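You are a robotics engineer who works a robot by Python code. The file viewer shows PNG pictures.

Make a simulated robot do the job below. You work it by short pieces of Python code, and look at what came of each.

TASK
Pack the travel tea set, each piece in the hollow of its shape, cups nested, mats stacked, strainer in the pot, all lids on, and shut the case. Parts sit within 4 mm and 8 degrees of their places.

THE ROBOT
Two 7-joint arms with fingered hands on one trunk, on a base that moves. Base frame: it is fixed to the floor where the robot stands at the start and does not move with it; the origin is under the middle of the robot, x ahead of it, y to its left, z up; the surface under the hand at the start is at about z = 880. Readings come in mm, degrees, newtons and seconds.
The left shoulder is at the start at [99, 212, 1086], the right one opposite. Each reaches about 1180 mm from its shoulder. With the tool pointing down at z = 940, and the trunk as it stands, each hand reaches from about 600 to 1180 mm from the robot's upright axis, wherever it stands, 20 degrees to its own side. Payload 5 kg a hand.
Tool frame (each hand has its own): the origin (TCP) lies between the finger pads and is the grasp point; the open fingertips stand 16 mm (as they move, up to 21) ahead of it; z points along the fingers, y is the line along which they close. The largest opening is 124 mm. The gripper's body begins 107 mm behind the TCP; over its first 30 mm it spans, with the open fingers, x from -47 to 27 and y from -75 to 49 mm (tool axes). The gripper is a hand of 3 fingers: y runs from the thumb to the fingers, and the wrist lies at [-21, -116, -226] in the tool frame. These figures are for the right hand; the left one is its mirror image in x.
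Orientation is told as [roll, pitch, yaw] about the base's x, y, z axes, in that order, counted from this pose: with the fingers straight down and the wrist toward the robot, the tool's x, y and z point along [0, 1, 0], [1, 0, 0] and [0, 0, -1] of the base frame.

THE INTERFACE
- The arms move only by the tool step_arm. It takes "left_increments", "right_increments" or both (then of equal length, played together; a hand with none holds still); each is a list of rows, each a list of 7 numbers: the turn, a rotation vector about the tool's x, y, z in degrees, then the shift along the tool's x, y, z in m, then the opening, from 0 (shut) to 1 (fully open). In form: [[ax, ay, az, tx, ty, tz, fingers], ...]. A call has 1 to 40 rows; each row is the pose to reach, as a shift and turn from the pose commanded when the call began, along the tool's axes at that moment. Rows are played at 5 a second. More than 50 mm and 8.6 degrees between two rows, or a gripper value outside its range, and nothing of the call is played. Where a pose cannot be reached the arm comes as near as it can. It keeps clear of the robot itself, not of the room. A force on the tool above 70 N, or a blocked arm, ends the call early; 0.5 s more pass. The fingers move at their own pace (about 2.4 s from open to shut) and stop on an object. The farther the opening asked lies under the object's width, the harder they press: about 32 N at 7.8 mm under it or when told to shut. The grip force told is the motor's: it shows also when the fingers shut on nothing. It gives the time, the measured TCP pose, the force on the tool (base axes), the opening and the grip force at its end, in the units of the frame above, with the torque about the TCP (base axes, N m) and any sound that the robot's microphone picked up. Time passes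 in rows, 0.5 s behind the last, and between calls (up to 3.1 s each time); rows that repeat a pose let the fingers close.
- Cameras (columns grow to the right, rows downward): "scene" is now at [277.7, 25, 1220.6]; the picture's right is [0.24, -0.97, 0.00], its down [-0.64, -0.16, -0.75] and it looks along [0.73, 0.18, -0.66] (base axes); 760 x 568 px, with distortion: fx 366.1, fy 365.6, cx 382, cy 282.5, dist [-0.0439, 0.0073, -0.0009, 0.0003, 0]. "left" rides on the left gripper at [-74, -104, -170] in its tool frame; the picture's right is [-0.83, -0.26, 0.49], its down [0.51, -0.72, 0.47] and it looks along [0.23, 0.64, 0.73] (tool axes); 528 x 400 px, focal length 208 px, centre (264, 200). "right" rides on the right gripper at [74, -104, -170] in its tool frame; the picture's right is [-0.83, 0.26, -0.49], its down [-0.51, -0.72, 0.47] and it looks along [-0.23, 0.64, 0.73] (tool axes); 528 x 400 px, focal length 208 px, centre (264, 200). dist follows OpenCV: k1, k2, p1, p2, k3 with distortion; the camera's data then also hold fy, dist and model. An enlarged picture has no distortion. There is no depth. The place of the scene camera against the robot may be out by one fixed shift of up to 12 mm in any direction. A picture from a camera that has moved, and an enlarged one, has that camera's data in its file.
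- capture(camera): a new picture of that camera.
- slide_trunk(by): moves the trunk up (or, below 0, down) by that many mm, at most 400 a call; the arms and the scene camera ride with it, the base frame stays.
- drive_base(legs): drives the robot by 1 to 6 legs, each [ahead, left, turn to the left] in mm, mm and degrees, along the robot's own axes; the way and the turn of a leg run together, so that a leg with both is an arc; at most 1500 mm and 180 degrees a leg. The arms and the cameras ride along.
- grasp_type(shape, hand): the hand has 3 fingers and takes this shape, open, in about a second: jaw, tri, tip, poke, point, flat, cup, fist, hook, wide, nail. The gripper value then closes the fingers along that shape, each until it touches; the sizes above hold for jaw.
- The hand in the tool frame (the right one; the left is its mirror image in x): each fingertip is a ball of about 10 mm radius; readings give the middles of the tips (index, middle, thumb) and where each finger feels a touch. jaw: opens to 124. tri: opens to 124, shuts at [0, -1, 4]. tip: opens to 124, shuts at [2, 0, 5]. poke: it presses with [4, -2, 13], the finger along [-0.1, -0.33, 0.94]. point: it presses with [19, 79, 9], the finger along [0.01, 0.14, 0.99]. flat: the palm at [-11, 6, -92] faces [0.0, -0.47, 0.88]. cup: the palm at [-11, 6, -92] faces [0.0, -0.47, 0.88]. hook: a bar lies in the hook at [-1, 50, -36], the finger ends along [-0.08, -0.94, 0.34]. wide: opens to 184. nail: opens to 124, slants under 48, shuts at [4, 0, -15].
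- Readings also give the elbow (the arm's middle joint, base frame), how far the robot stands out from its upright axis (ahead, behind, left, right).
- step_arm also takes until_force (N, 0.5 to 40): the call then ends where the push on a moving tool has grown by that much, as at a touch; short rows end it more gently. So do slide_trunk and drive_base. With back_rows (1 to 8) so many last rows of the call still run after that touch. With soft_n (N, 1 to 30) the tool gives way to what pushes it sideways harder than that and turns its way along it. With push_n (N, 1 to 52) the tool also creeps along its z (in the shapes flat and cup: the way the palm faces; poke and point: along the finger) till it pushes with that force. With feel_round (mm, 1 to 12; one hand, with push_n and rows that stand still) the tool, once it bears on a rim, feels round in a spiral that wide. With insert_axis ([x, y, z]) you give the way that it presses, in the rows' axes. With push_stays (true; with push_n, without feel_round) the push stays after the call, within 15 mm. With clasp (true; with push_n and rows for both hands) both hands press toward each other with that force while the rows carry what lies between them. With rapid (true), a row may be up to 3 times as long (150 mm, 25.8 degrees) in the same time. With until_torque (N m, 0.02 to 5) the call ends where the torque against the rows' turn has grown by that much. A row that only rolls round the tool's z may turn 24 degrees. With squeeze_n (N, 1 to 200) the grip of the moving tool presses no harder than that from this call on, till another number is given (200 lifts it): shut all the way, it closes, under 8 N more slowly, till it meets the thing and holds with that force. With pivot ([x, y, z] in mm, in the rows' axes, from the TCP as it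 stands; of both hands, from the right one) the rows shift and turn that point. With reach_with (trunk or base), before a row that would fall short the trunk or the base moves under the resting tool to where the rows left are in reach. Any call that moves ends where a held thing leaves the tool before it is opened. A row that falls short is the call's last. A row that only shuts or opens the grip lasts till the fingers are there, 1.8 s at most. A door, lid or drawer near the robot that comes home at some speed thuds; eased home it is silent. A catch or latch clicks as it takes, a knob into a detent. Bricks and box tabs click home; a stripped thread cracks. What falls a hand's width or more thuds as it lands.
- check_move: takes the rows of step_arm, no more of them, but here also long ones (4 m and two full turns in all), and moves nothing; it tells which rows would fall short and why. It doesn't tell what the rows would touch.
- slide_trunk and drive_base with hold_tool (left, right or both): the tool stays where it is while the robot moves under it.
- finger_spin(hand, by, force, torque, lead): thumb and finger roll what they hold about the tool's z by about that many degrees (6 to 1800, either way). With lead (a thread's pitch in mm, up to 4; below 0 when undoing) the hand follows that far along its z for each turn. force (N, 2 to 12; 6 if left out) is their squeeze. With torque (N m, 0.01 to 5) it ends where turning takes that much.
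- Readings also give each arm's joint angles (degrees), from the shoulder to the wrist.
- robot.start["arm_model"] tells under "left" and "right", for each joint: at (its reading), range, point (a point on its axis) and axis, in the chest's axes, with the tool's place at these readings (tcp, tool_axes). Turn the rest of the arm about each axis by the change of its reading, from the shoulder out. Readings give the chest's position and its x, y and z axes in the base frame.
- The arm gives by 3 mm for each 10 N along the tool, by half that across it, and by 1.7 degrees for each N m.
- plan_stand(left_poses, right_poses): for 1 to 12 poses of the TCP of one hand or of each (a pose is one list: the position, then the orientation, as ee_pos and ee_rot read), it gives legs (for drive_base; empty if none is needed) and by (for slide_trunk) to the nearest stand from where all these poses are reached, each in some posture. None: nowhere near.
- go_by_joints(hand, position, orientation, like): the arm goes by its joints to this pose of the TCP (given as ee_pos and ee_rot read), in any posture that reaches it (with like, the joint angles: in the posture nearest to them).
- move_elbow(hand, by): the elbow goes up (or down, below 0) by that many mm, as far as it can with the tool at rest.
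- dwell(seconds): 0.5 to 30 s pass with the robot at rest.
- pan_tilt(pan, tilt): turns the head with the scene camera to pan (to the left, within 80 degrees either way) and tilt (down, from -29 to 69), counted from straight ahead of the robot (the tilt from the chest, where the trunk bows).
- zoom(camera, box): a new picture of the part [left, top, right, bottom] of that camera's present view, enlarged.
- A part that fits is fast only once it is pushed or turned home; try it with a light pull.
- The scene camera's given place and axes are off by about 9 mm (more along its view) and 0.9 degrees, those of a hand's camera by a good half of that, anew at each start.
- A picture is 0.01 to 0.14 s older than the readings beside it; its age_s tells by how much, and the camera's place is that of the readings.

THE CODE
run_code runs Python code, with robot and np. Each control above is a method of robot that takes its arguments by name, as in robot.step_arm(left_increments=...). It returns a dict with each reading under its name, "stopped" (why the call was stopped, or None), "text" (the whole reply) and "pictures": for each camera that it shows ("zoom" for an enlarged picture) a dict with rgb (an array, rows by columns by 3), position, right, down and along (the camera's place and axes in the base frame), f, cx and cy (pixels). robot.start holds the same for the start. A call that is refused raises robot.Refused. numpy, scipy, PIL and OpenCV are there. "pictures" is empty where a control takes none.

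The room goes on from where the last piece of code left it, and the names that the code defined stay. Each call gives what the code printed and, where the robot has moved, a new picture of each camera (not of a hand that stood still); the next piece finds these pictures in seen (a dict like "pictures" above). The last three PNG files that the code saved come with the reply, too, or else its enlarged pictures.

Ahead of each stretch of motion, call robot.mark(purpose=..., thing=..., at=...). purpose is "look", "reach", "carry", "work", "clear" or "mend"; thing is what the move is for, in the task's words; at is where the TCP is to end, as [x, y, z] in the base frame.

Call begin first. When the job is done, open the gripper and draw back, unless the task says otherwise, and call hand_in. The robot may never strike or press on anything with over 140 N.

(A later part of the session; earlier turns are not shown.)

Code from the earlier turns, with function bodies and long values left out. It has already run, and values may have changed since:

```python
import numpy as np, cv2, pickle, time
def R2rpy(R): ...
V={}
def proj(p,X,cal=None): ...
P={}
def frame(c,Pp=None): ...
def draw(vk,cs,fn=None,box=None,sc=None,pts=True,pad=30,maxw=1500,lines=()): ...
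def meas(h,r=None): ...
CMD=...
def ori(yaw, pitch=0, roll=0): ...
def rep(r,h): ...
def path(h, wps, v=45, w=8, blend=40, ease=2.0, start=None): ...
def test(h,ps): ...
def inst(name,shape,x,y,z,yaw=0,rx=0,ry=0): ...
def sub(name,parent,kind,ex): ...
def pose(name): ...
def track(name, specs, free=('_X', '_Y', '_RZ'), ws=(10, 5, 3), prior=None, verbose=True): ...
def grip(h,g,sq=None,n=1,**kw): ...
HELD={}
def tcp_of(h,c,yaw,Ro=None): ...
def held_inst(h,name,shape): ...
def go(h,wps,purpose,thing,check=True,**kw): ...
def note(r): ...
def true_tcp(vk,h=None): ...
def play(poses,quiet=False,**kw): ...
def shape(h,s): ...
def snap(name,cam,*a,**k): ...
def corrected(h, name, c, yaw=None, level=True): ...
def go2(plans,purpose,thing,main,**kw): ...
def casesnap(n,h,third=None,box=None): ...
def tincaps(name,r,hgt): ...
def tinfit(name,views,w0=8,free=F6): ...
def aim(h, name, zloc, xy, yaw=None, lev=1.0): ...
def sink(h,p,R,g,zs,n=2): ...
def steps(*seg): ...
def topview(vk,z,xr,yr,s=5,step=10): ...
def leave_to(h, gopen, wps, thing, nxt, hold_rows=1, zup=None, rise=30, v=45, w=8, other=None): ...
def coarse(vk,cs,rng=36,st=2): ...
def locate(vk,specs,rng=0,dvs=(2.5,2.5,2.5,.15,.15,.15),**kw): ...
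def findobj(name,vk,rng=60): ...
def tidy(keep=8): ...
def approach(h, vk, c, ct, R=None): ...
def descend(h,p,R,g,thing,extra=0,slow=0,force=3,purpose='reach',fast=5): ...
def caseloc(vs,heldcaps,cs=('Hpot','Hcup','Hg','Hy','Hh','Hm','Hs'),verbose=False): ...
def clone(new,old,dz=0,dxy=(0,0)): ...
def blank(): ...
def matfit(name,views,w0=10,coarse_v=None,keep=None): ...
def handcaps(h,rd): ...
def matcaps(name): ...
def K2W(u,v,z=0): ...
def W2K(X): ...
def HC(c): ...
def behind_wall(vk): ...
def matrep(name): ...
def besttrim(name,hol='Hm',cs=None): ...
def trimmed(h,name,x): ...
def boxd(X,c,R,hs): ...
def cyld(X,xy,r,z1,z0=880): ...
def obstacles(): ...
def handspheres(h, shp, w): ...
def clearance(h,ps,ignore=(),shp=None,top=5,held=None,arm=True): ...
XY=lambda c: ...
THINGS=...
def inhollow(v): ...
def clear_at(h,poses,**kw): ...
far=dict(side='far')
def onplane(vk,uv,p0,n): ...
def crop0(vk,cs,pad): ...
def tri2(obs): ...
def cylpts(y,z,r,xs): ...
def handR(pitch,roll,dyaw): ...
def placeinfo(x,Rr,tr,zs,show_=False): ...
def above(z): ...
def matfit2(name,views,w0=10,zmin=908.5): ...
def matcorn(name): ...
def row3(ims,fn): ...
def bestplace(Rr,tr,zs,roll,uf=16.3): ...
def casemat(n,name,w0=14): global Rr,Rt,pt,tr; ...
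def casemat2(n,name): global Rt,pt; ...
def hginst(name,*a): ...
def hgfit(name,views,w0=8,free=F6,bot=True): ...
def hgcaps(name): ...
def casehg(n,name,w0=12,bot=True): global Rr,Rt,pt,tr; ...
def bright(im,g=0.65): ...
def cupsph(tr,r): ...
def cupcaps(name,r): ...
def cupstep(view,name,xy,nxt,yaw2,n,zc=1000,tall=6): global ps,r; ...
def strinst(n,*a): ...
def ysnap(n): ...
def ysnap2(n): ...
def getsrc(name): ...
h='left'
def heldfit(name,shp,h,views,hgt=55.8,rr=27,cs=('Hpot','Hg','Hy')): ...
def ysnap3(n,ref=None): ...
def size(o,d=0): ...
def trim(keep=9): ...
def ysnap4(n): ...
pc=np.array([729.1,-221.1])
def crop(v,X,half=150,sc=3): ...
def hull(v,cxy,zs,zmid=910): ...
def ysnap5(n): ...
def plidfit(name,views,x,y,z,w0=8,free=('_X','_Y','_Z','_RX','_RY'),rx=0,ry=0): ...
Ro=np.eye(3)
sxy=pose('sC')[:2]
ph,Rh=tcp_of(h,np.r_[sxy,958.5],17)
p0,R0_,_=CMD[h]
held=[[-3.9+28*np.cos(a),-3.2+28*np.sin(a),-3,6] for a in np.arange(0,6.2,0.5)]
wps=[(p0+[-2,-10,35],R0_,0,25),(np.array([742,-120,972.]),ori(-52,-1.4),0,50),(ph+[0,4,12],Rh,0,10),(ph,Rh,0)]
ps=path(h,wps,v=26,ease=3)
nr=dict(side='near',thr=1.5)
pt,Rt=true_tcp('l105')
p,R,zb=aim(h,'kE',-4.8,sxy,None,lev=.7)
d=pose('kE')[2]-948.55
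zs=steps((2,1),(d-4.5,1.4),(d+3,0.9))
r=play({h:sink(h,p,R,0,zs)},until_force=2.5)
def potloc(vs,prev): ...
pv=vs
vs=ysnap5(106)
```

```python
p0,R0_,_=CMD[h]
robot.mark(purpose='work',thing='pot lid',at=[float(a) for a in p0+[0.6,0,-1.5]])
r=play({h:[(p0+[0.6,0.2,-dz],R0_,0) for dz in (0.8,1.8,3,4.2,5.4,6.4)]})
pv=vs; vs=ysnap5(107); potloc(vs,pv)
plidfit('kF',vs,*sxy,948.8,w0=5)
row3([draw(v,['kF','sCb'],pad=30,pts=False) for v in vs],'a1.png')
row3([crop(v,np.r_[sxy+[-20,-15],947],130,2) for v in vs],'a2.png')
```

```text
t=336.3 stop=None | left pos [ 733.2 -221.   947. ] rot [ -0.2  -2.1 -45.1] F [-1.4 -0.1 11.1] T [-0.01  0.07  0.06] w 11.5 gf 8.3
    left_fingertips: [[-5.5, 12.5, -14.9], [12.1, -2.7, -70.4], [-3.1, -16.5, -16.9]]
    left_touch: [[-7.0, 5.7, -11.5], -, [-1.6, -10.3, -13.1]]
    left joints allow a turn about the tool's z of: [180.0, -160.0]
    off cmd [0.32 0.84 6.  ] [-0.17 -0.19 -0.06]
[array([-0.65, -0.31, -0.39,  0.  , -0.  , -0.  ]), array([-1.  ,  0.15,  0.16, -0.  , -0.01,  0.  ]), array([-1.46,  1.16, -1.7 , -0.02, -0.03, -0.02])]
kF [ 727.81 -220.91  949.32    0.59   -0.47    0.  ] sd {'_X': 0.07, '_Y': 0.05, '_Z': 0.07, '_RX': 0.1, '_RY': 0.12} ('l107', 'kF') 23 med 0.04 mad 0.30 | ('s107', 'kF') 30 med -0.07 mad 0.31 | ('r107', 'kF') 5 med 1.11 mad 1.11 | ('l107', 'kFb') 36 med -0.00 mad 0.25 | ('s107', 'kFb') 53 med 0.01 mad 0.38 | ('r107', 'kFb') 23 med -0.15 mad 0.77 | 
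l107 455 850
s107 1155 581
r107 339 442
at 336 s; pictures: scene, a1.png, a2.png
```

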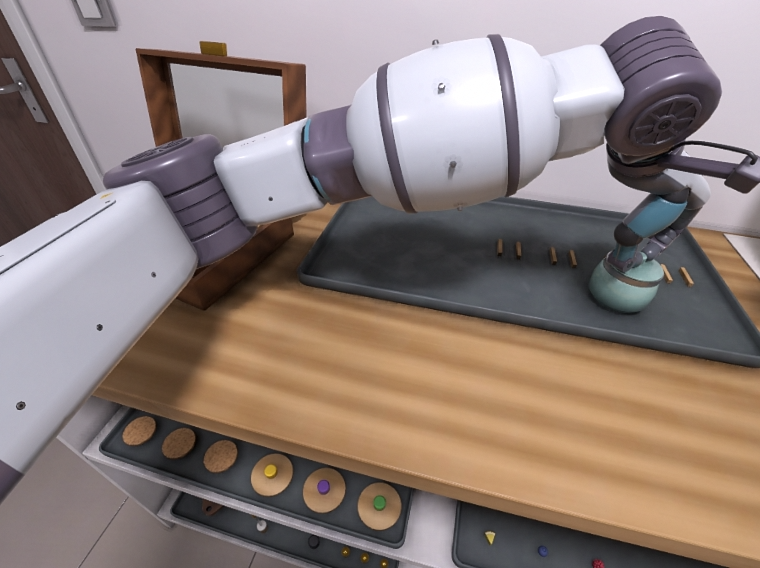

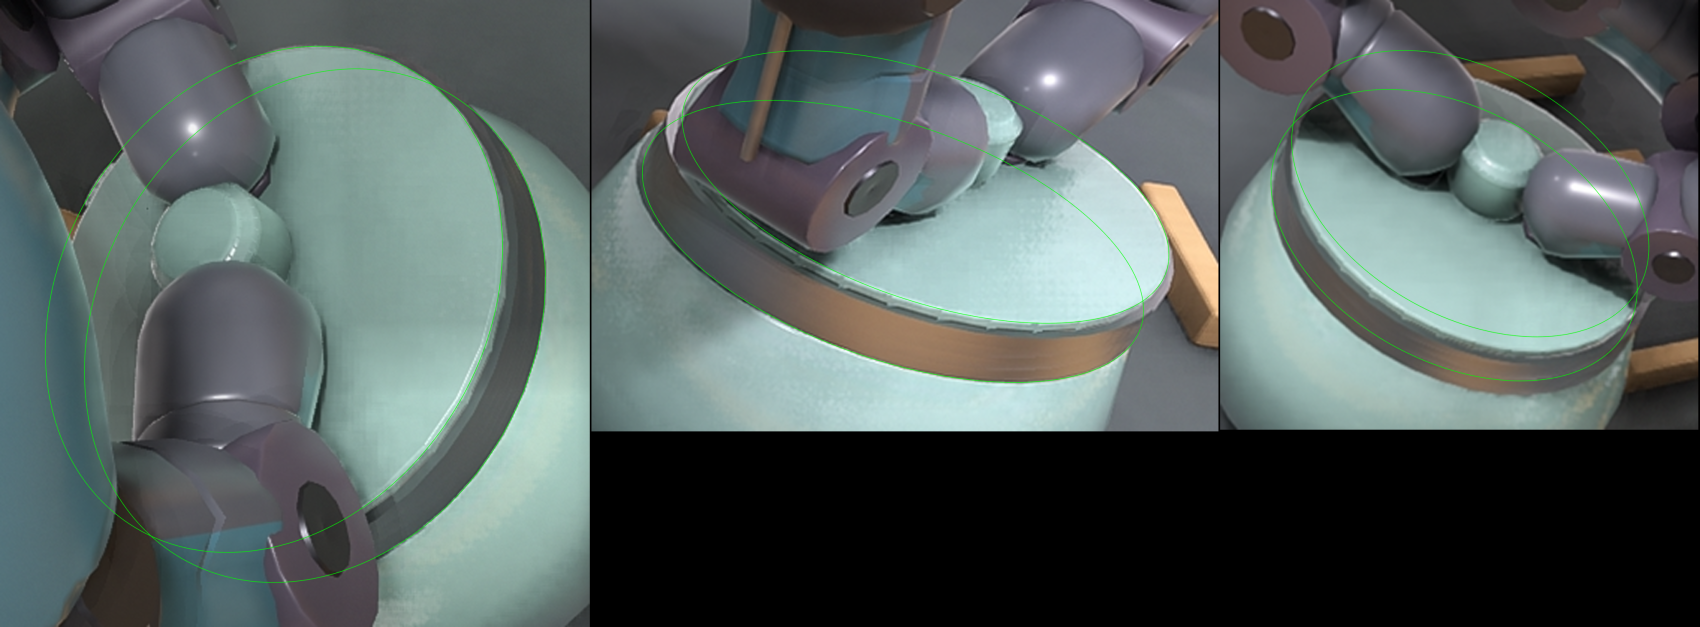

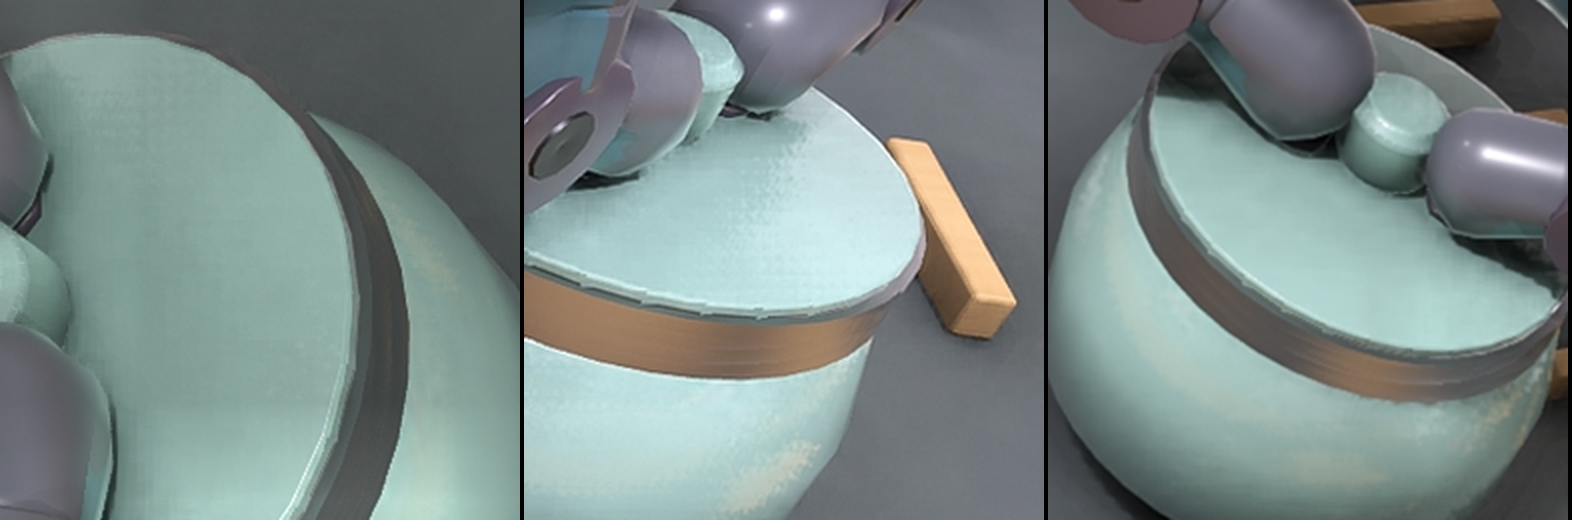

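```python
p1=CMD[h][0]
r=play({h:[(p1+[0.3,0,-dz],R0_,0) for dz in (1.2,2.6,3.8,4.5)]})
pv=vs; vs=ysnap5(108)
for v,q in zip(vs,pv): V[v]['dv']=V[q]['dv'].copy()
locate(vs[1],{'sC':nr,'sCb':nr},rng=4,dvs=(.8,.8,.4,.02,.02,.02),verbose=False)
locate(vs[0],{'sC':nr,'sCb':nr},rng=8,dvs=(2,2,2,.05,.05,.05),verbose=False)
plidfit('kG',vs[:2],*sxy,949.1,w0=4)
row3([crop(v,np.r_[sxy+[-20,-15],947],130,2) for v in vs],'a2.png')
```

```text
t=337.3 stop=None | left pos [ 732.4 -222.4  945.8] rot [ -0.3  -2.1 -45.1] F [-0.6 -0.3 18.9] T [-0.01  0.09  0.07] w 12.5 gf 7.7
    left_fingertips: [[-6.4, 13.0, -16.2], [12.1, -2.7, -70.4], [-3.4, -17.9, -18.1]]
    left_touch: [[-8.7, 5.9, -9.9], -, [-0.9, -12.9, -11.4]]
    left joints allow a turn about the tool's z of: [180.0, -160.0]
    off cmd [-0.78 -0.56  9.3 ] [-0.24 -0.11 -0.06]
kG [ 728.31 -222.57  947.94    1.08    0.01    0.  ] sd {'_X': 0.09, '_Y': 0.06, '_Z': 0.11, '_RX': 0.15, '_RY': 0.16} ('l108', 'kG') 22 med -0.09 mad 0.31 | ('s108', 'kG') 29 med 0.36 mad 0.92 | ('l108', 'kGb') 34 med -0.13 mad 0.31 | ('s108', 'kGb') 48 med 0.28 mad 0.75 | 
l108 447 853
s108 1154 581
r108 339 442
at 337 s; pictures: scene, a2.png
```

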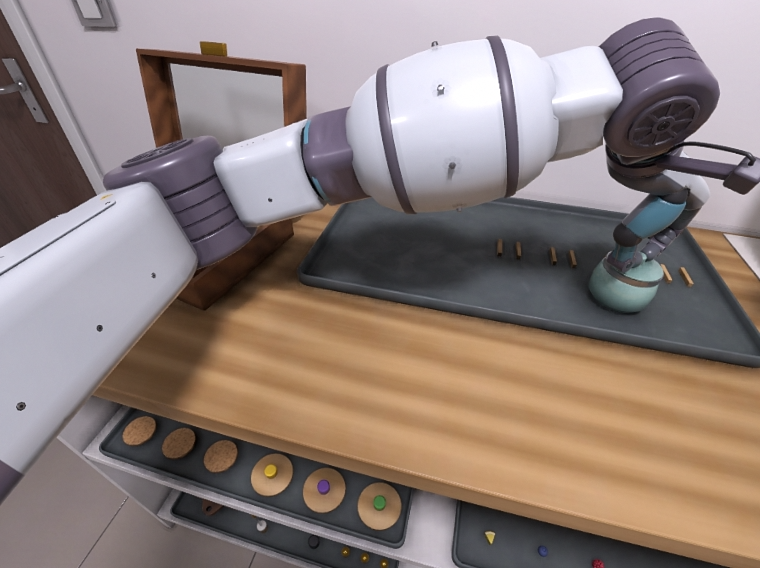

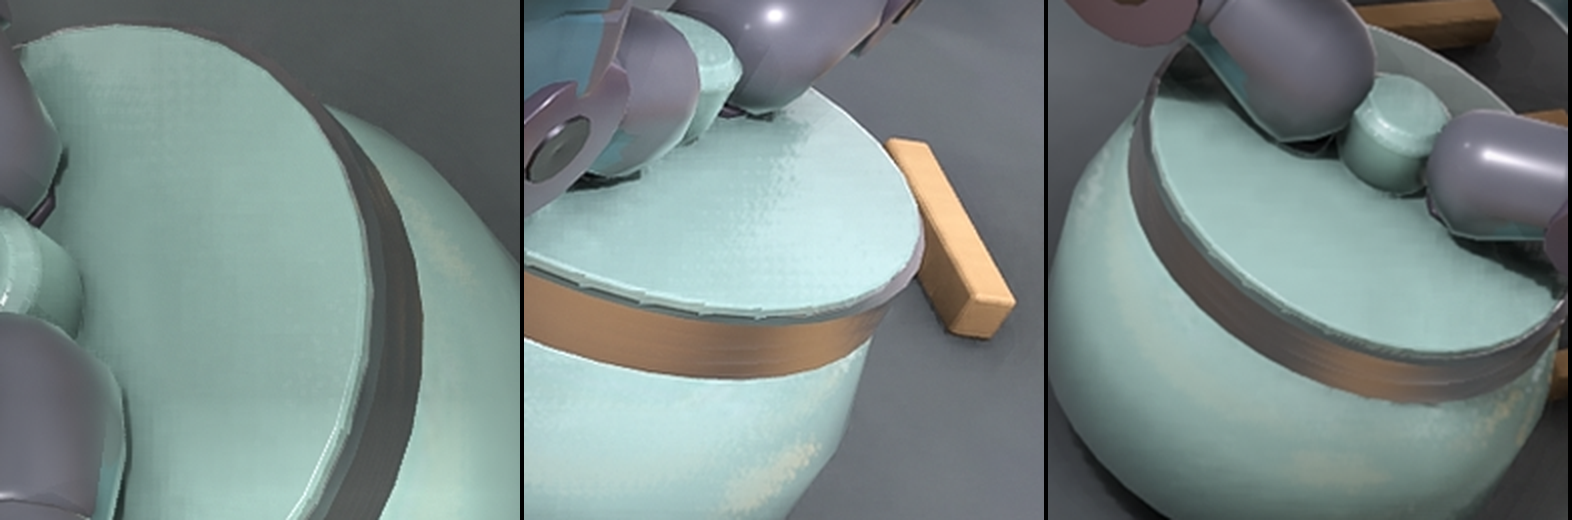

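```python
THINGS['pot']=(pc,41,950); THINGS['knob']=(pc,8,964.6)
p2,R0_,_=CMD[h]; g=30/124
robot.mark(purpose='clear',thing='pot lid',at=[733.,-221.,980.])
ps=[(p2+[0,0,5],R0_,0),(p2+[0,0,10],R0_,0),(p2+[0,0,11],R0_,g),(p2+[0,0,11.5],R0_,g)]
Rp=ori(-44); pg=np.r_[pc,926.3]-Rp@[2.5,0.3,0]; print(pg)
ps+=path(h,[(p2+[0,0,26],R0_,g,8),(np.r_[pg[:2],982],Rp,g)],start=ps[-1],v=16,ease=1.5); print(len(ps))
r=play({h:ps})
robot.mark(purpose='reach',thing='teapot',at=[float(a) for a in pg])
r=shape(h,'tri'); print(r['left_elbow'])
vs=ysnap5(109)
locate(vs[1],{'sC':nr,'sCb':nr},rng=0,dvs=(.4,.4,.4,.02,.02,.02),verbose=False)
row3([draw(v,['kF','sCb'],pad=90,pts=False) for v in vs],'a1.png')
```

```text
[ 727.15 -222.69  926.3 ]
8
t=339.4 stop=None | left pos [ 728.2 -222.6  980.8] rot [  0.1  -0.2 -43.9] F [ 0.2  0.4 -0.3] T [0.02 0.05 0.03] w 31.5 gf 0.1
    left_fingertips: [[-3.7, 24.9, -14.9], [12.3, -4.3, -57.0], [-3.5, -25.9, -16.6]]
    left joints allow a turn about the tool's z of: [170.0, -160.0]
    off cmd [ 1.05  0.09 -1.2 ] [-0.07 -0.21  0.1 ]
t=340.3 stop=None | left pos [ 728.  -222.6  981.2] rot [  0.1  -0.2 -43.9] F [ 0.1 -0.4  1. ] T [-0.01 -0.02 -0.01] w 116.1 gf 0.1
    left_fingertips: [[-11.8, 68.8, 4.5], [11.7, 64.7, 6.3], [-1.1, -72.0, 2.7]]
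[569.7, 285.0, 1070.9]
at 340 s; pictures: scene, left, a1.png
```

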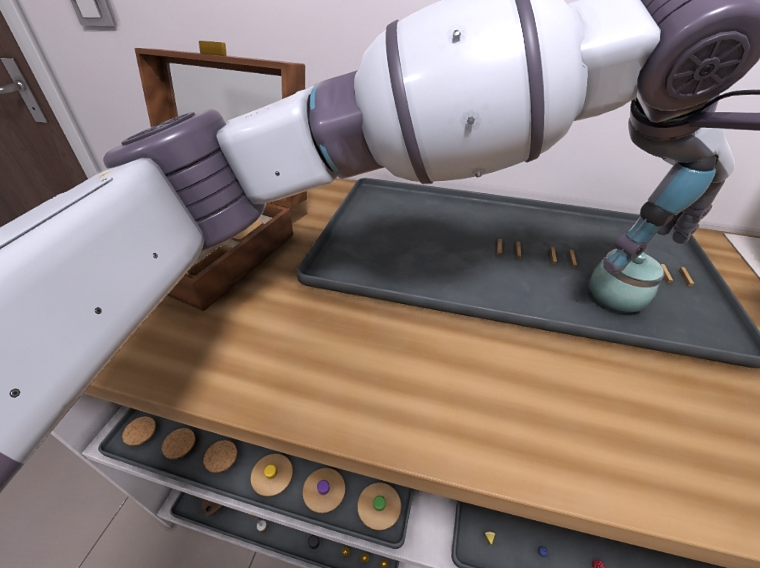

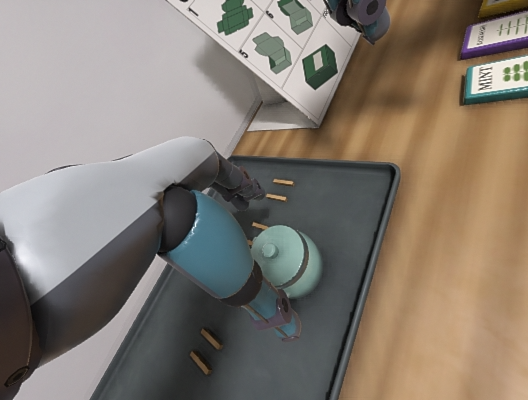

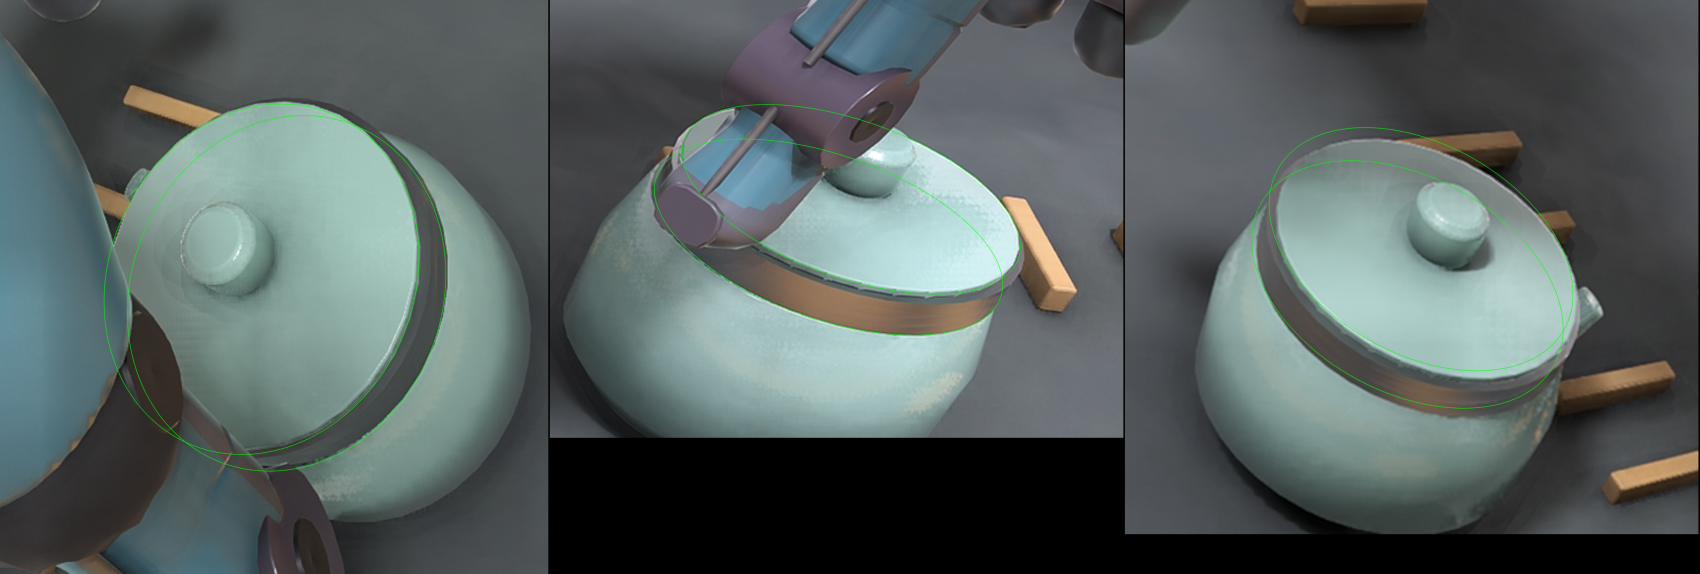

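```python
locate('l109',{'kF':far,'sCb':nr},rng=6,dvs=(2,2,2,.05,.05,.05),verbose=False); print(V['l109']['dv'],V['s109']['dv'])
pt,Rt=true_tcp('l109'); print(pt,R2rpy(Rt))
g=94/124
p,R=approach(h,'l109',np.r_[728.7,-221.1,922.0],[2.5,0.3,4.3],Rp); print(p,R2rpy(R))
p0=CMD[h][0]
ps=path(h,[(np.r_[p[:2],965],R,g,8),(p,R,g)],v=14,ease=2); print(len(ps)); clearance(h,ps,top=6)
r=play({h:ps}); print(r['left_elbow'])
vs=ysnap5(110)
locate('l110',{'kF':far,'sCb':nr},rng=8,dvs=(2,2,2,.05,.05,.05),verbose=False)
pt,Rt=true_tcp('l110'); print(pt,R2rpy(Rt),Rt.T@(np.r_[728.7,-221.1,922.0]-pt))
row3([draw(v,['kF','sCb'],pad=150,pts=False) for v in vs],'a1.png')
```

```text
[-0.4   0.44 -0.49 -0.    0.   -0.  ] [-0.44  0.27  0.44 -0.   -0.01  0.  ]
[ 727.69 -222.08  981.28] [  0.08  -0.34 -43.84]
[ 726.2  -223.3   927.02] [ -0.08   0.34 -44.16]
6
clear: pot 7 r4 (0, -58, 3) | table 28 r6 (-9, 60, 14) | rimF 35 r6 (0, -58, 3) | knob 40 r3 (0, -58, 3) | wallR 64 r6 arm | wallF 64 r6 arm
t=342.0 stop=None | left pos [ 726.2 -224.1  926.6] rot [  0.    0.6 -43.9] F [-0.2 -0.5  0. ] T [-0.01  0.    0.03] w 94.3 gf 0.1
    left_fingertips: [[-11.8, 56.8, 5.0], [12.3, 56.9, 5.0], [-0.2, -57.3, 3.6]]
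    left joints allow a turn about the tool's z of: [180.0, -160.0]
    off cmd [-0.   -0.8  -0.42] [0.24 0.13 0.26]
[569.7, 292.8, 1044.1]
[ 725.9  -222.42  926.57] [  0.     0.38 -43.84] [2.89 1.14 4.57]
at 342 s; pictures: scene, left, a1.png
```

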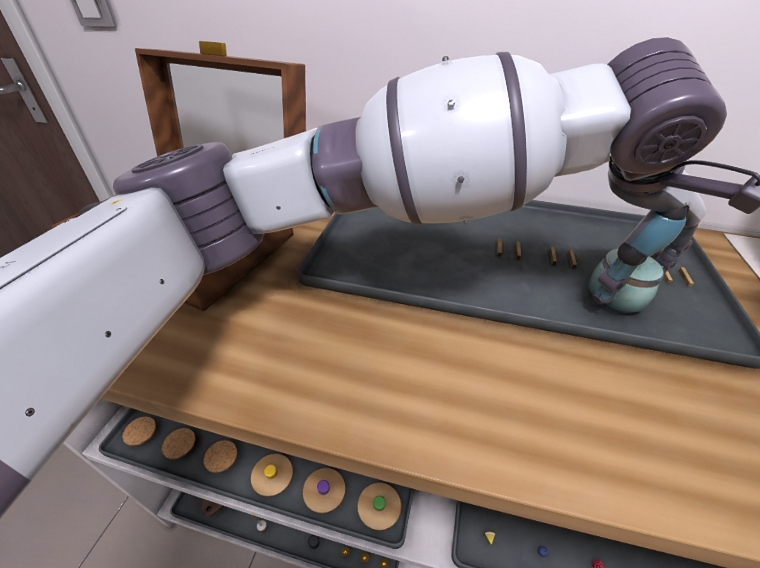

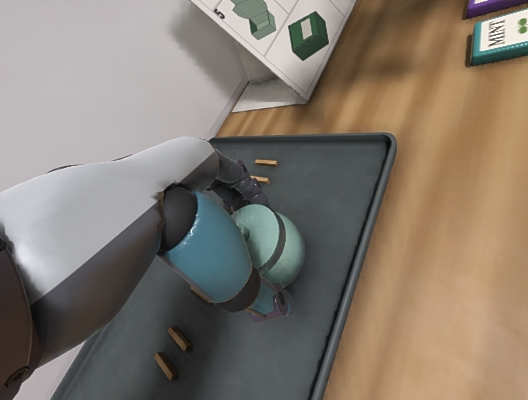

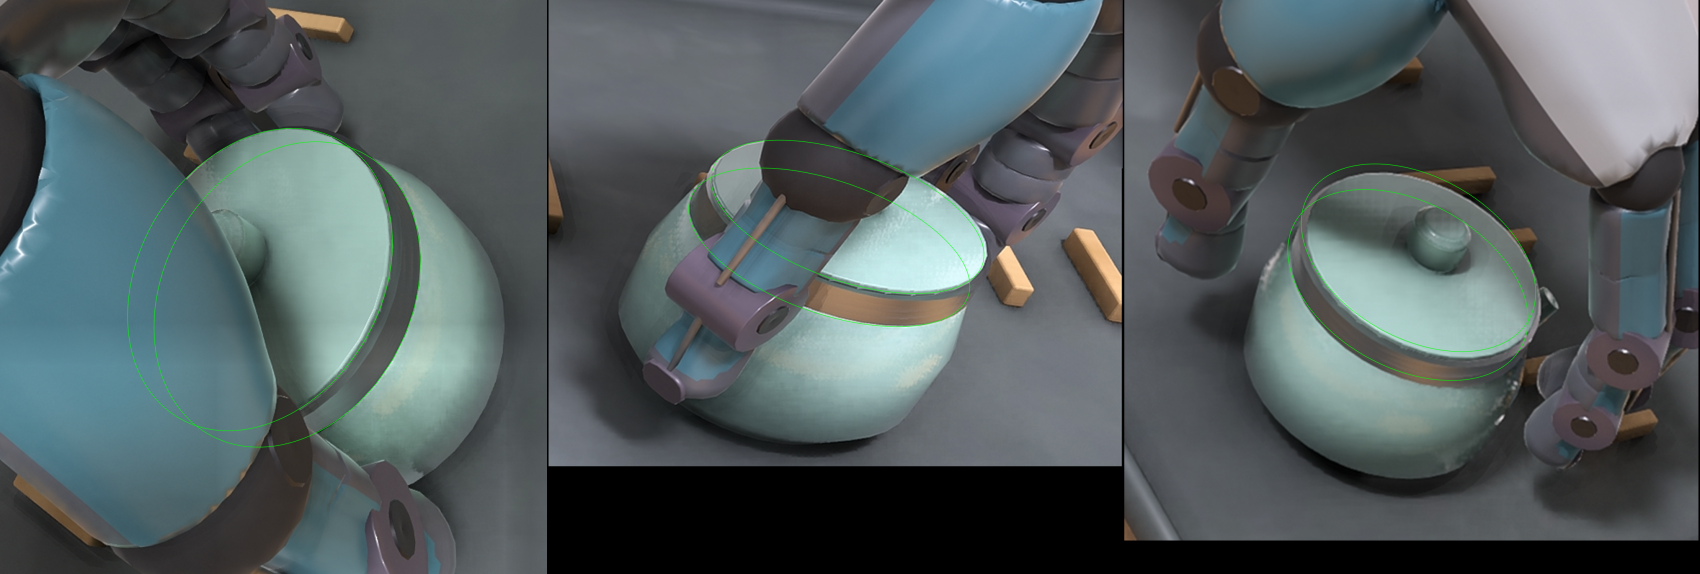

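```python
r=grip(h,0,18,n=2)
p0,R0_,_=CMD[h]
if r['left_grasp_force']>12:
    robot.mark(purpose='carry',thing='teapot',at=[float(a) for a in p0+[0,0,12]])
    r=play({h:[(p0+[0,0,dz],R0_,0) for dz in (1.5,4,8,12)]})
vs=ysnap5(111)
for v in vs: V[v]['dv']=np.zeros(6)
def potfit(name,views,x,y,z,w0=8,rx=0,ry=0):
    # frame: the lid's top edge; the strainer's lower edge lies 10.9 below it
    inst(name,'plid',x,y,z,0,rx,ry); sub(name+'b',name,'circ',[0,0,-10.95,'str_r']); sub(name+'e',name,'circ',[0,0,-1.6,'plid_r'])
    sp={**{(v,name):dict(thr=2,side='far') for v in views},**{(v,name+'b'):dict(thr=2,side='near') for v in views}}
    track(name,sp,free=('_X','_Y','_Z'),ws=(w0,4),verbose=False); track(name,sp,free=('_X','_Y','_Z','_RX','_RY'),ws=(3,2))
pm,_=meas(h)
potfit('pA',vs[:2],728.2,-221,949.2+pm[2]-926.6,w0=12)
pt,Rt=true_tcp('l111'); print(pt,R2rpy(Rt),Rt.T@(pose('pA')[:3]-pt))
row3([draw(v,['pA','pAb'],pad=150,pts=True) for v in vs],'a1.png')
```

```text
t=343.6 stop=None | left pos [ 726.  -224.   926.7] rot [  0.    0.7 -43.9] F [-0.6  0.3  2. ] T [ 0.04  0.05 -0.01] w 71.7 gf 18.1
    left_mean force: [0.0, 0.0, 0.01]
    left_fingertips: [[-12.3, 44.8, 4.8], [12.1, 46.8, 4.5], [0.2, -46.0, 3.8]]
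    left_touch: [[-10.5, 37.5, 7.5], [10.8, 40.4, 6.6], [0.6, -38.9, 6.9]]
    right_mean force: [-0.12, -0.09, -0.09]
    left joints allow a turn about the tool's z of: [180.0, -160.0]
    off cmd [-0.2  -0.7  -0.32] [0.31 0.2  0.26]
t=344.9 stop=None | left pos [ 726.7 -224.4  939. ] rot [  0.    0.6 -43.9] F [-0.3  0.3 -2.1] T [ 0.   -0.02  0.01] w 71.2 gf 18.0
    left_fingertips: [[-12.3, 44.8, 4.8], [12.1, 46.8, 4.5], [0.2, -46.0, 3.8]]
    left_touch: [[-10.7, 38.7, 6.8], [11.0, 40.2, 5.6], [0.5, -39.1, 6.1]]
    left joints allow a turn about the tool's z of: [180.0, -160.0]
    off cmd [ 0.5  -1.1  -0.02] [0.24 0.13 0.26]
pA [ 727.64 -219.61  963.35   -0.27    1.52    0.  ] sd {'_X': 0.11, '_Y': 0.08, '_Z': 0.13, '_RX': 0.16, '_RY': 0.17} ('l111', 'pA') 31 med -0.69 mad 0.98 | ('s111', 'pA') 24 med 0.08 mad 0.21 | ('l111', 'pAb') 36 med -0.03 mad 0.32 | ('s111', 'pAb') 14 med 0.11 mad 0.95 | 
[ 727.57 -222.48  938.65] [  0.     0.38 -43.81] [  2.12  -2.1  -24.68]
at 345 s; pictures: scene, left, a1.png
```

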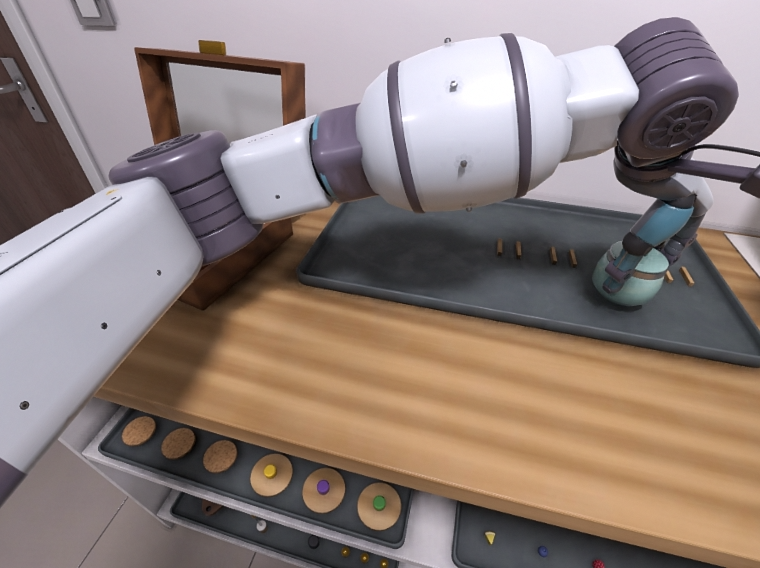

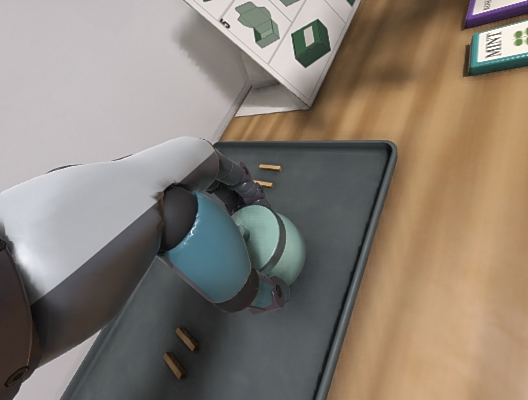

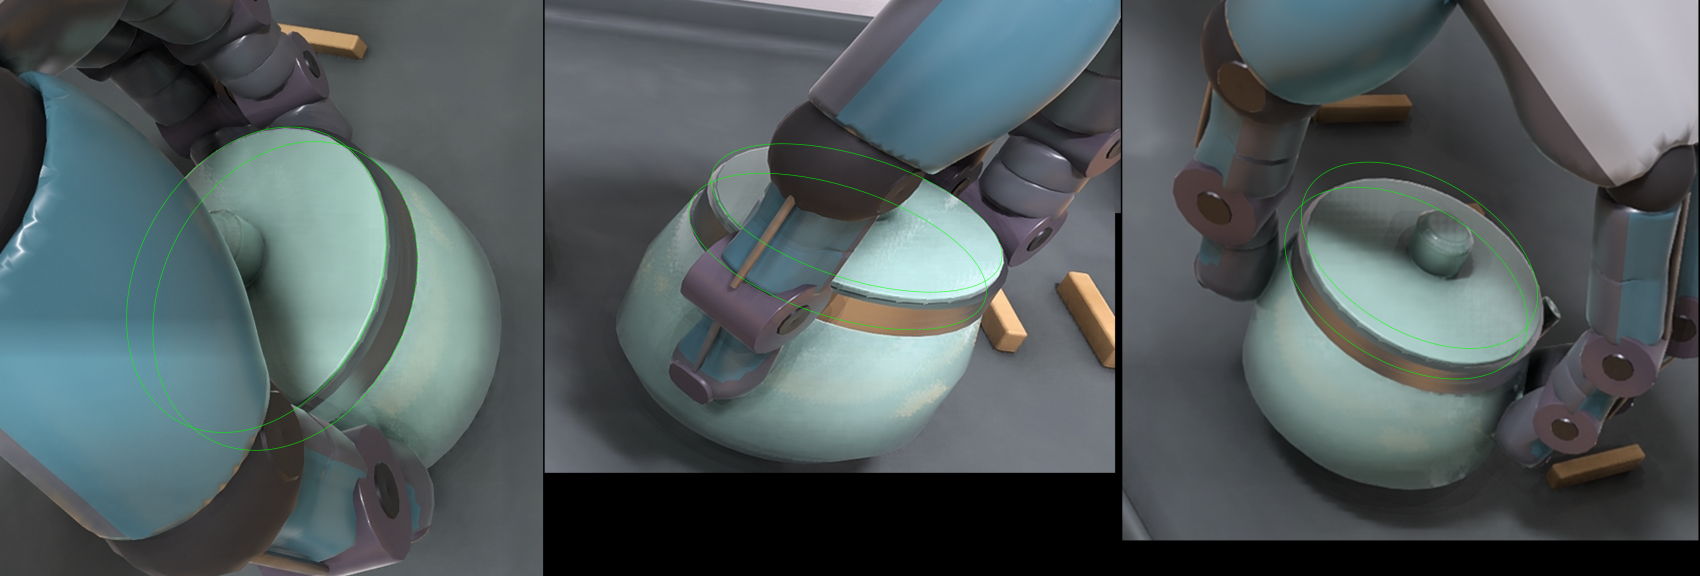

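```python
def shift(va,vb,X,half=60):
    u=proj(V[va],np.array([X],float))[0].astype(int)
    a=cv2.cvtColor(V[va]['rgb'],cv2.COLOR_RGB2GRAY).astype(np.float32)[u[1]-half:u[1]+half,u[0]-half:u[0]+half]
    b=cv2.cvtColor(V[vb]['rgb'],cv2.COLOR_RGB2GRAY).astype(np.float32)[u[1]-half:u[1]+half,u[0]-half:u[0]+half]
    return cv2.phaseCorrelate(a,b,cv2.createHanningWindow((2*half,2*half),cv2.CV_32F))
def potintool(v,name='pT'):
    pt,Rt=true_tcp(v); c=pt+Rt@PT0; inst(name,'plid',*c); sub(name+'b',name,'circ',[0,0,-10.95,'str_r'])
    sp={(v,name):dict(thr=2,side='far'),(v,name+'b'):dict(thr=2,side='near')}
    track(name,sp,free=('_X','_Y','_Z'),ws=(6,4,3),verbose=False,prior=None)
    return Rt.T@(pose(name)[:3]-pt)
PT0=np.array([2.4,0.7,-22.6])
r=robot.dwell(seconds=2.5); note(r); rep(r,h)
trim(4); snap('l112','left',[170,40,480,400],5); V['l112']['dv']=np.zeros(6)
for v in ('l110','l111','l112'): print(v,potintool(v))
pt,Rt=true_tcp('l111'); K=pt+Rt@(PT0+[0,0,-13])
print(shift('l111','l110',K,45),shift('l111','l112',K,45))
E=pt+Rt@(PT0+[-25,22,3]); print(shift('l111','l110',E,50),shift('l111','l112',E,50))
print(V['l111']['f']/np.linalg.norm(K-V['l111']['position']),'px/mm')
```

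```text
t=347.4 stop=None | left pos [ 726.7 -224.4  938.6] rot [  0.    0.6 -43.9] F [ 1.   0.  -2.2] T [ 0.02  0.04 -0.01] w 71.1 gf 18.6
    left_mean force: [-0.02, 0.08, -2.11]
    left_fingertips: [[-12.3, 44.8, 4.8], [11.5, 46.1, 4.7], [0.2, -46.0, 3.8]]
    left_touch: [[-11.9, 37.1, 6.5], [11.3, 40.0, 5.7], [1.5, -39.1, 5.3]]
    right_mean force: [-0.15, 0.13, -0.03]
l110 [  2.83   1.07 -21.65]
l111 [  2.83  -0.36 -22.17]
l112 [  2.68  -0.47 -22.23]
((-0.3033194305841178, -5.631046451145934), 0.6017773446919006) ((0.7157637202540528, -0.032058307813187525), 0.9380145499147015)
((-0.6721196899560979, -3.8258509093365802), 0.5254962638854981) ((0.1522329535296194, -0.40813492880194246), 0.9689539689302444)
5.564532318871523 px/mm
at 347 s; pictures: scene, 2969_zoom.png, 2970_zoom.png, 2971_zoom.png
```

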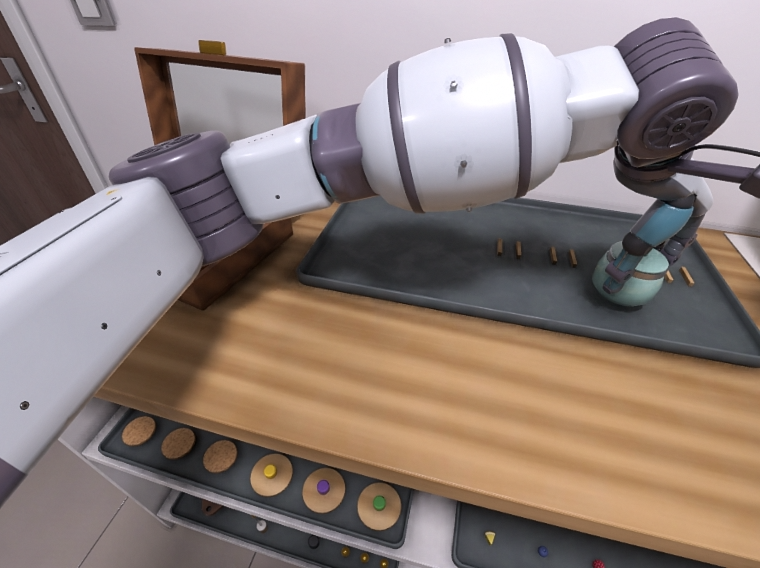

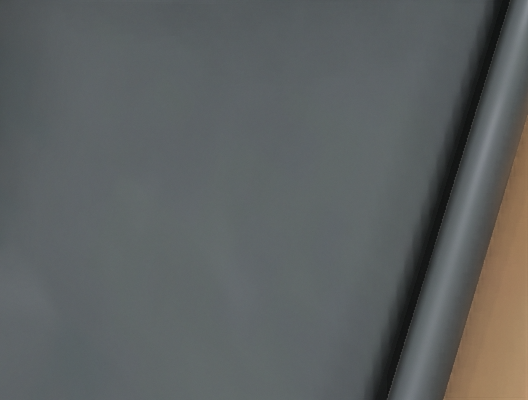

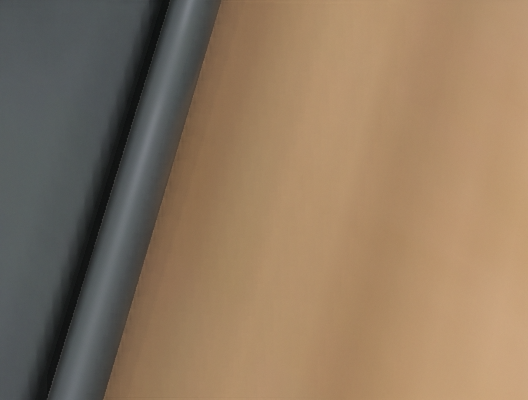

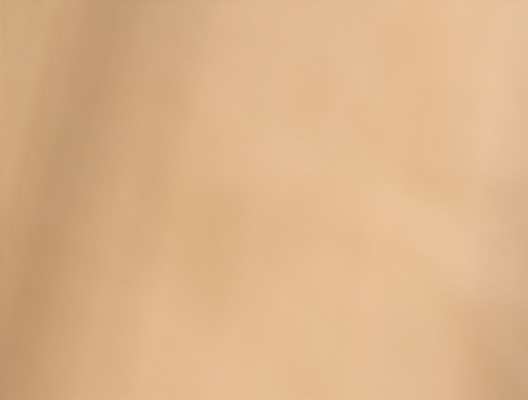

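```python
THINGS.pop('pot',None); THINGS.pop('knob',None)
pt,Rt=true_tcp('l112'); HELD[h]=(Rt.T,np.array([2.7,0.0,-22.4]))
hp=HC('Hpot'); print(hp)
def trispheres(w):
    S=[]; 
    return S
for yw in (-59,-61,-63,-65,-67):
    pq,Rq=tcp_of(h,np.r_[hp[:2],951.2],yw+43.84)
    print(yw,pq.round(1),end=' '); clear_at(h,[(pq,Rq,72/124)],top=5)
    out=[]
    for nm,c,off in (('idx',[-12.3,44.8,4.8],0),('mid',[12.1,46.5,4.5],0),('th',[0.2,-46,3.8],0)):
        out.append((nm,W2K(pq+Rq@c).round(1)))
    print('     ',out)
```

```text
[757.76 545.48]
-59 [755.3 544.2 928.8] clear: wallB -4 r1 (16, 57, -7) | caselid -0 r1 (16, 66, -38) | foam 4 r1 (-9, 49, 14) | cups 5 r1 (-15, 52, -11) | wallL 10 r1 (0, -46, 3)
      [('idx', array([ 64.9,  50.8, 923.7])), ('mid', array([ 84.1,  66. , 924. ])), ('th', array([ 13.1, 126.4, 925.3]))]
-61 [755.3 544.3 928.8] clear: wallB -3 r1 (16, 57, -7) | caselid 1 r1 (16, 66, -38) | cups 3 r1 (-15, 52, -11) | foam 4 r1 (-9, 49, 14) | wallL 9 r1 (0, -46, 3)
      [('idx', array([ 63.4,  50.2, 923.7])), ('mid', array([ 83.1,  64.7, 924. ])), ('th', array([ 14.3, 127.5, 925.3]))]
-63 [755.3 544.4 928.8] clear: wallB -2 r1 (16, 57, -7) | cups 2 r1 (-15, 52, -11) | caselid 3 r1 (16, 66, -38) | foam 4 r1 (-9, 49, 14) | wallL 8 r1 (0, -46, 3)
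      [('idx', array([ 61.9,  49.6, 923.7])), ('mid', array([ 82.1,  63.4, 924. ])), ('th', array([ 15.5, 128.6, 925.3]))]
-65 [755.2 544.5 928.8] clear: wallB -1 r1 (16, 57, -7) | cups 1 r1 (-15, 52, -11) | caselid 4 r1 (16, 66, -38) | foam 4 r1 (-9, 49, 14) | wallL 7 r1 (0, -46, 3)
      [('idx', array([ 60.3,  49.1, 923.7])), ('mid', array([ 81. ,  62.1, 924. ])), ('th', array([ 16.7, 129.7, 925.3]))]
-67 [755.2 544.6 928.8] clear: cups -0 r1 (-15, 52, -11) | wallB -0 r1 (16, 57, -7) | foam 4 r1 (-9, 49, 14) | caselid 6 r1 (16, 66, -38) | wallL 6 r1 (0, -46, 3)
      [('idx', array([ 58.8,  48.6, 923.7])), ('mid', array([ 79.9,  60.9, 924. ])), ('th', array([ 18. , 130.7, 925.3]))]
at 347 s; pictures: none, as the robot has not moved
```

```python
ph,Rh=tcp_of(h,np.r_[hp[:2],916+63.0],-63+43.84); print(ph,R2rpy(Rh))
p0,R0_,_=CMD[h]
held=[[2.7+27*np.cos(a),27*np.sin(a),z,14] for a in np.arange(0,6.2,0.52) for z in (0,26)]+[[2.7+28,39,-8,5]]
wps=[(p0+[-4,10,40],R0_,0,25),(np.array([660,130,1022.]),ori(-50,0.4),0,120),(np.array([662,400,1026.]),ori(-58,0.4),0,90),(np.r_[ph[:2]+[-3,-2],1022],Rh,0,38),(ph,Rh,0)]
ps=path(h,wps,v=38,ease=3.5); print(len(ps)); c=clearance(h,ps,held=held,top=10); test(h,ps)
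```

```text
[755.27 544.4  956.6 ] [ -0.03   0.41 -62.98]
27
clear: caselid 8 r27 (16, 66, -38) | foam 9 r27 (3, 27, 26) | wallB 10 r27 (26, 13, 26) | cups 12 r27 (-9, 46, 5) | wallL 12 r27 (15, -24, 26) | table 19 r1 (3, 27, 26) | hg 29 r20 (-21, -13, 26) | gtin 33 r26 (-11, -23, 26) | ptin 40 r21 (-21, -13, 26) | rimF 43 r1 (-11, -23, 26)
27 rows: every row is in reach
at 347 s; pictures: scene
```

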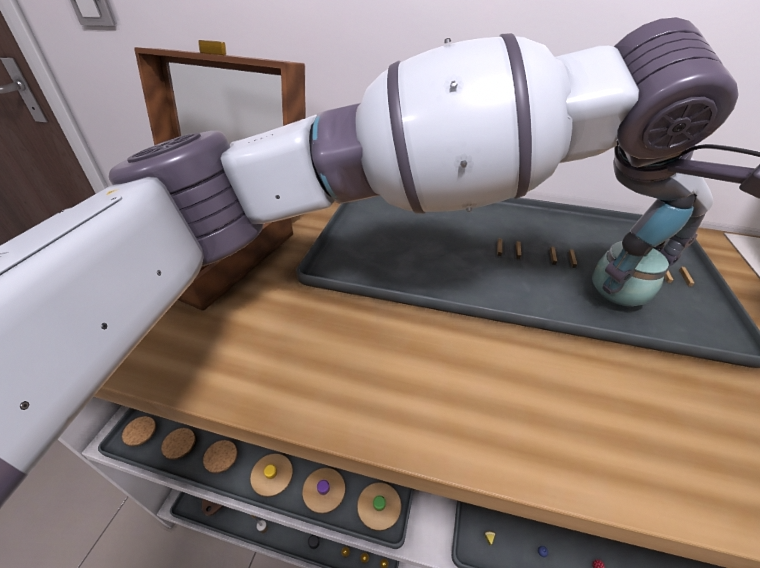

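```python
ph=ph+[-1,-0.3,2]
wps=[(p0+[-4,10,40],R0_,0,25),(np.array([660,130,1022.]),ori(-50,0.4),0,120),(np.array([662,400,1026.]),ori(-58,0.4),0,90),(np.r_[ph[:2]+[-3,-1],1024],Rh,0,38),(ph,Rh,0)]
r=go(h,wps,'carry','teapot',v=36,ease=3.5); print(r['left_elbow'])
trim(1); casesnap(113,h); vs=['l113','s113']
held_inst(h,'pB','plid')
R_,t_=frame('pB'); pcaps=[(t_+R_@[0,0,-22],t_+R_@[0,0,-42],43)]
caseloc(vs,pcaps,cs=('Hpot',))
sub('pBb','pB','circ',[0,0,-10.95,'str_r'])
row3([draw(v,['pB','pBb','Hpot'],pad=110,pts=False) for v in vs],'a1.png')
```

```text
28 rows: every row is in reach
t=353.2 stop=None | left pos [755.9 544.7 959.7] rot [ -0.2   0.7 -62.8] F [ 0.3  0.2 -1.3] T [-0.02 -0.02  0.03] w 70.2 gf 18.0
    left_fingertips: [[-11.9, 44.5, 4.8], [12.3, 46.1, 5.0], [0.2, -46.0, 3.8]]
    left_touch: [[-10.5, 38.2, 7.0], [10.6, 38.6, 6.5], [1.7, -38.5, 5.9]]
    left joints allow a turn about the tool's z of: [110.0, -230.0]
    off cmd [1.63 0.6  1.1 ] [0.18 0.28 0.18]
[303.0, 643.9, 1053.1]
l113 [-0.09 -1.39  1.19  0.03  0.06  0.04] 318 mad 0.09
s113 [-0.13 -0.26  0.06 -0.02  0.01 -0.01] 512 mad 0.09
at 353 s; pictures: scene, left, a1.png
```

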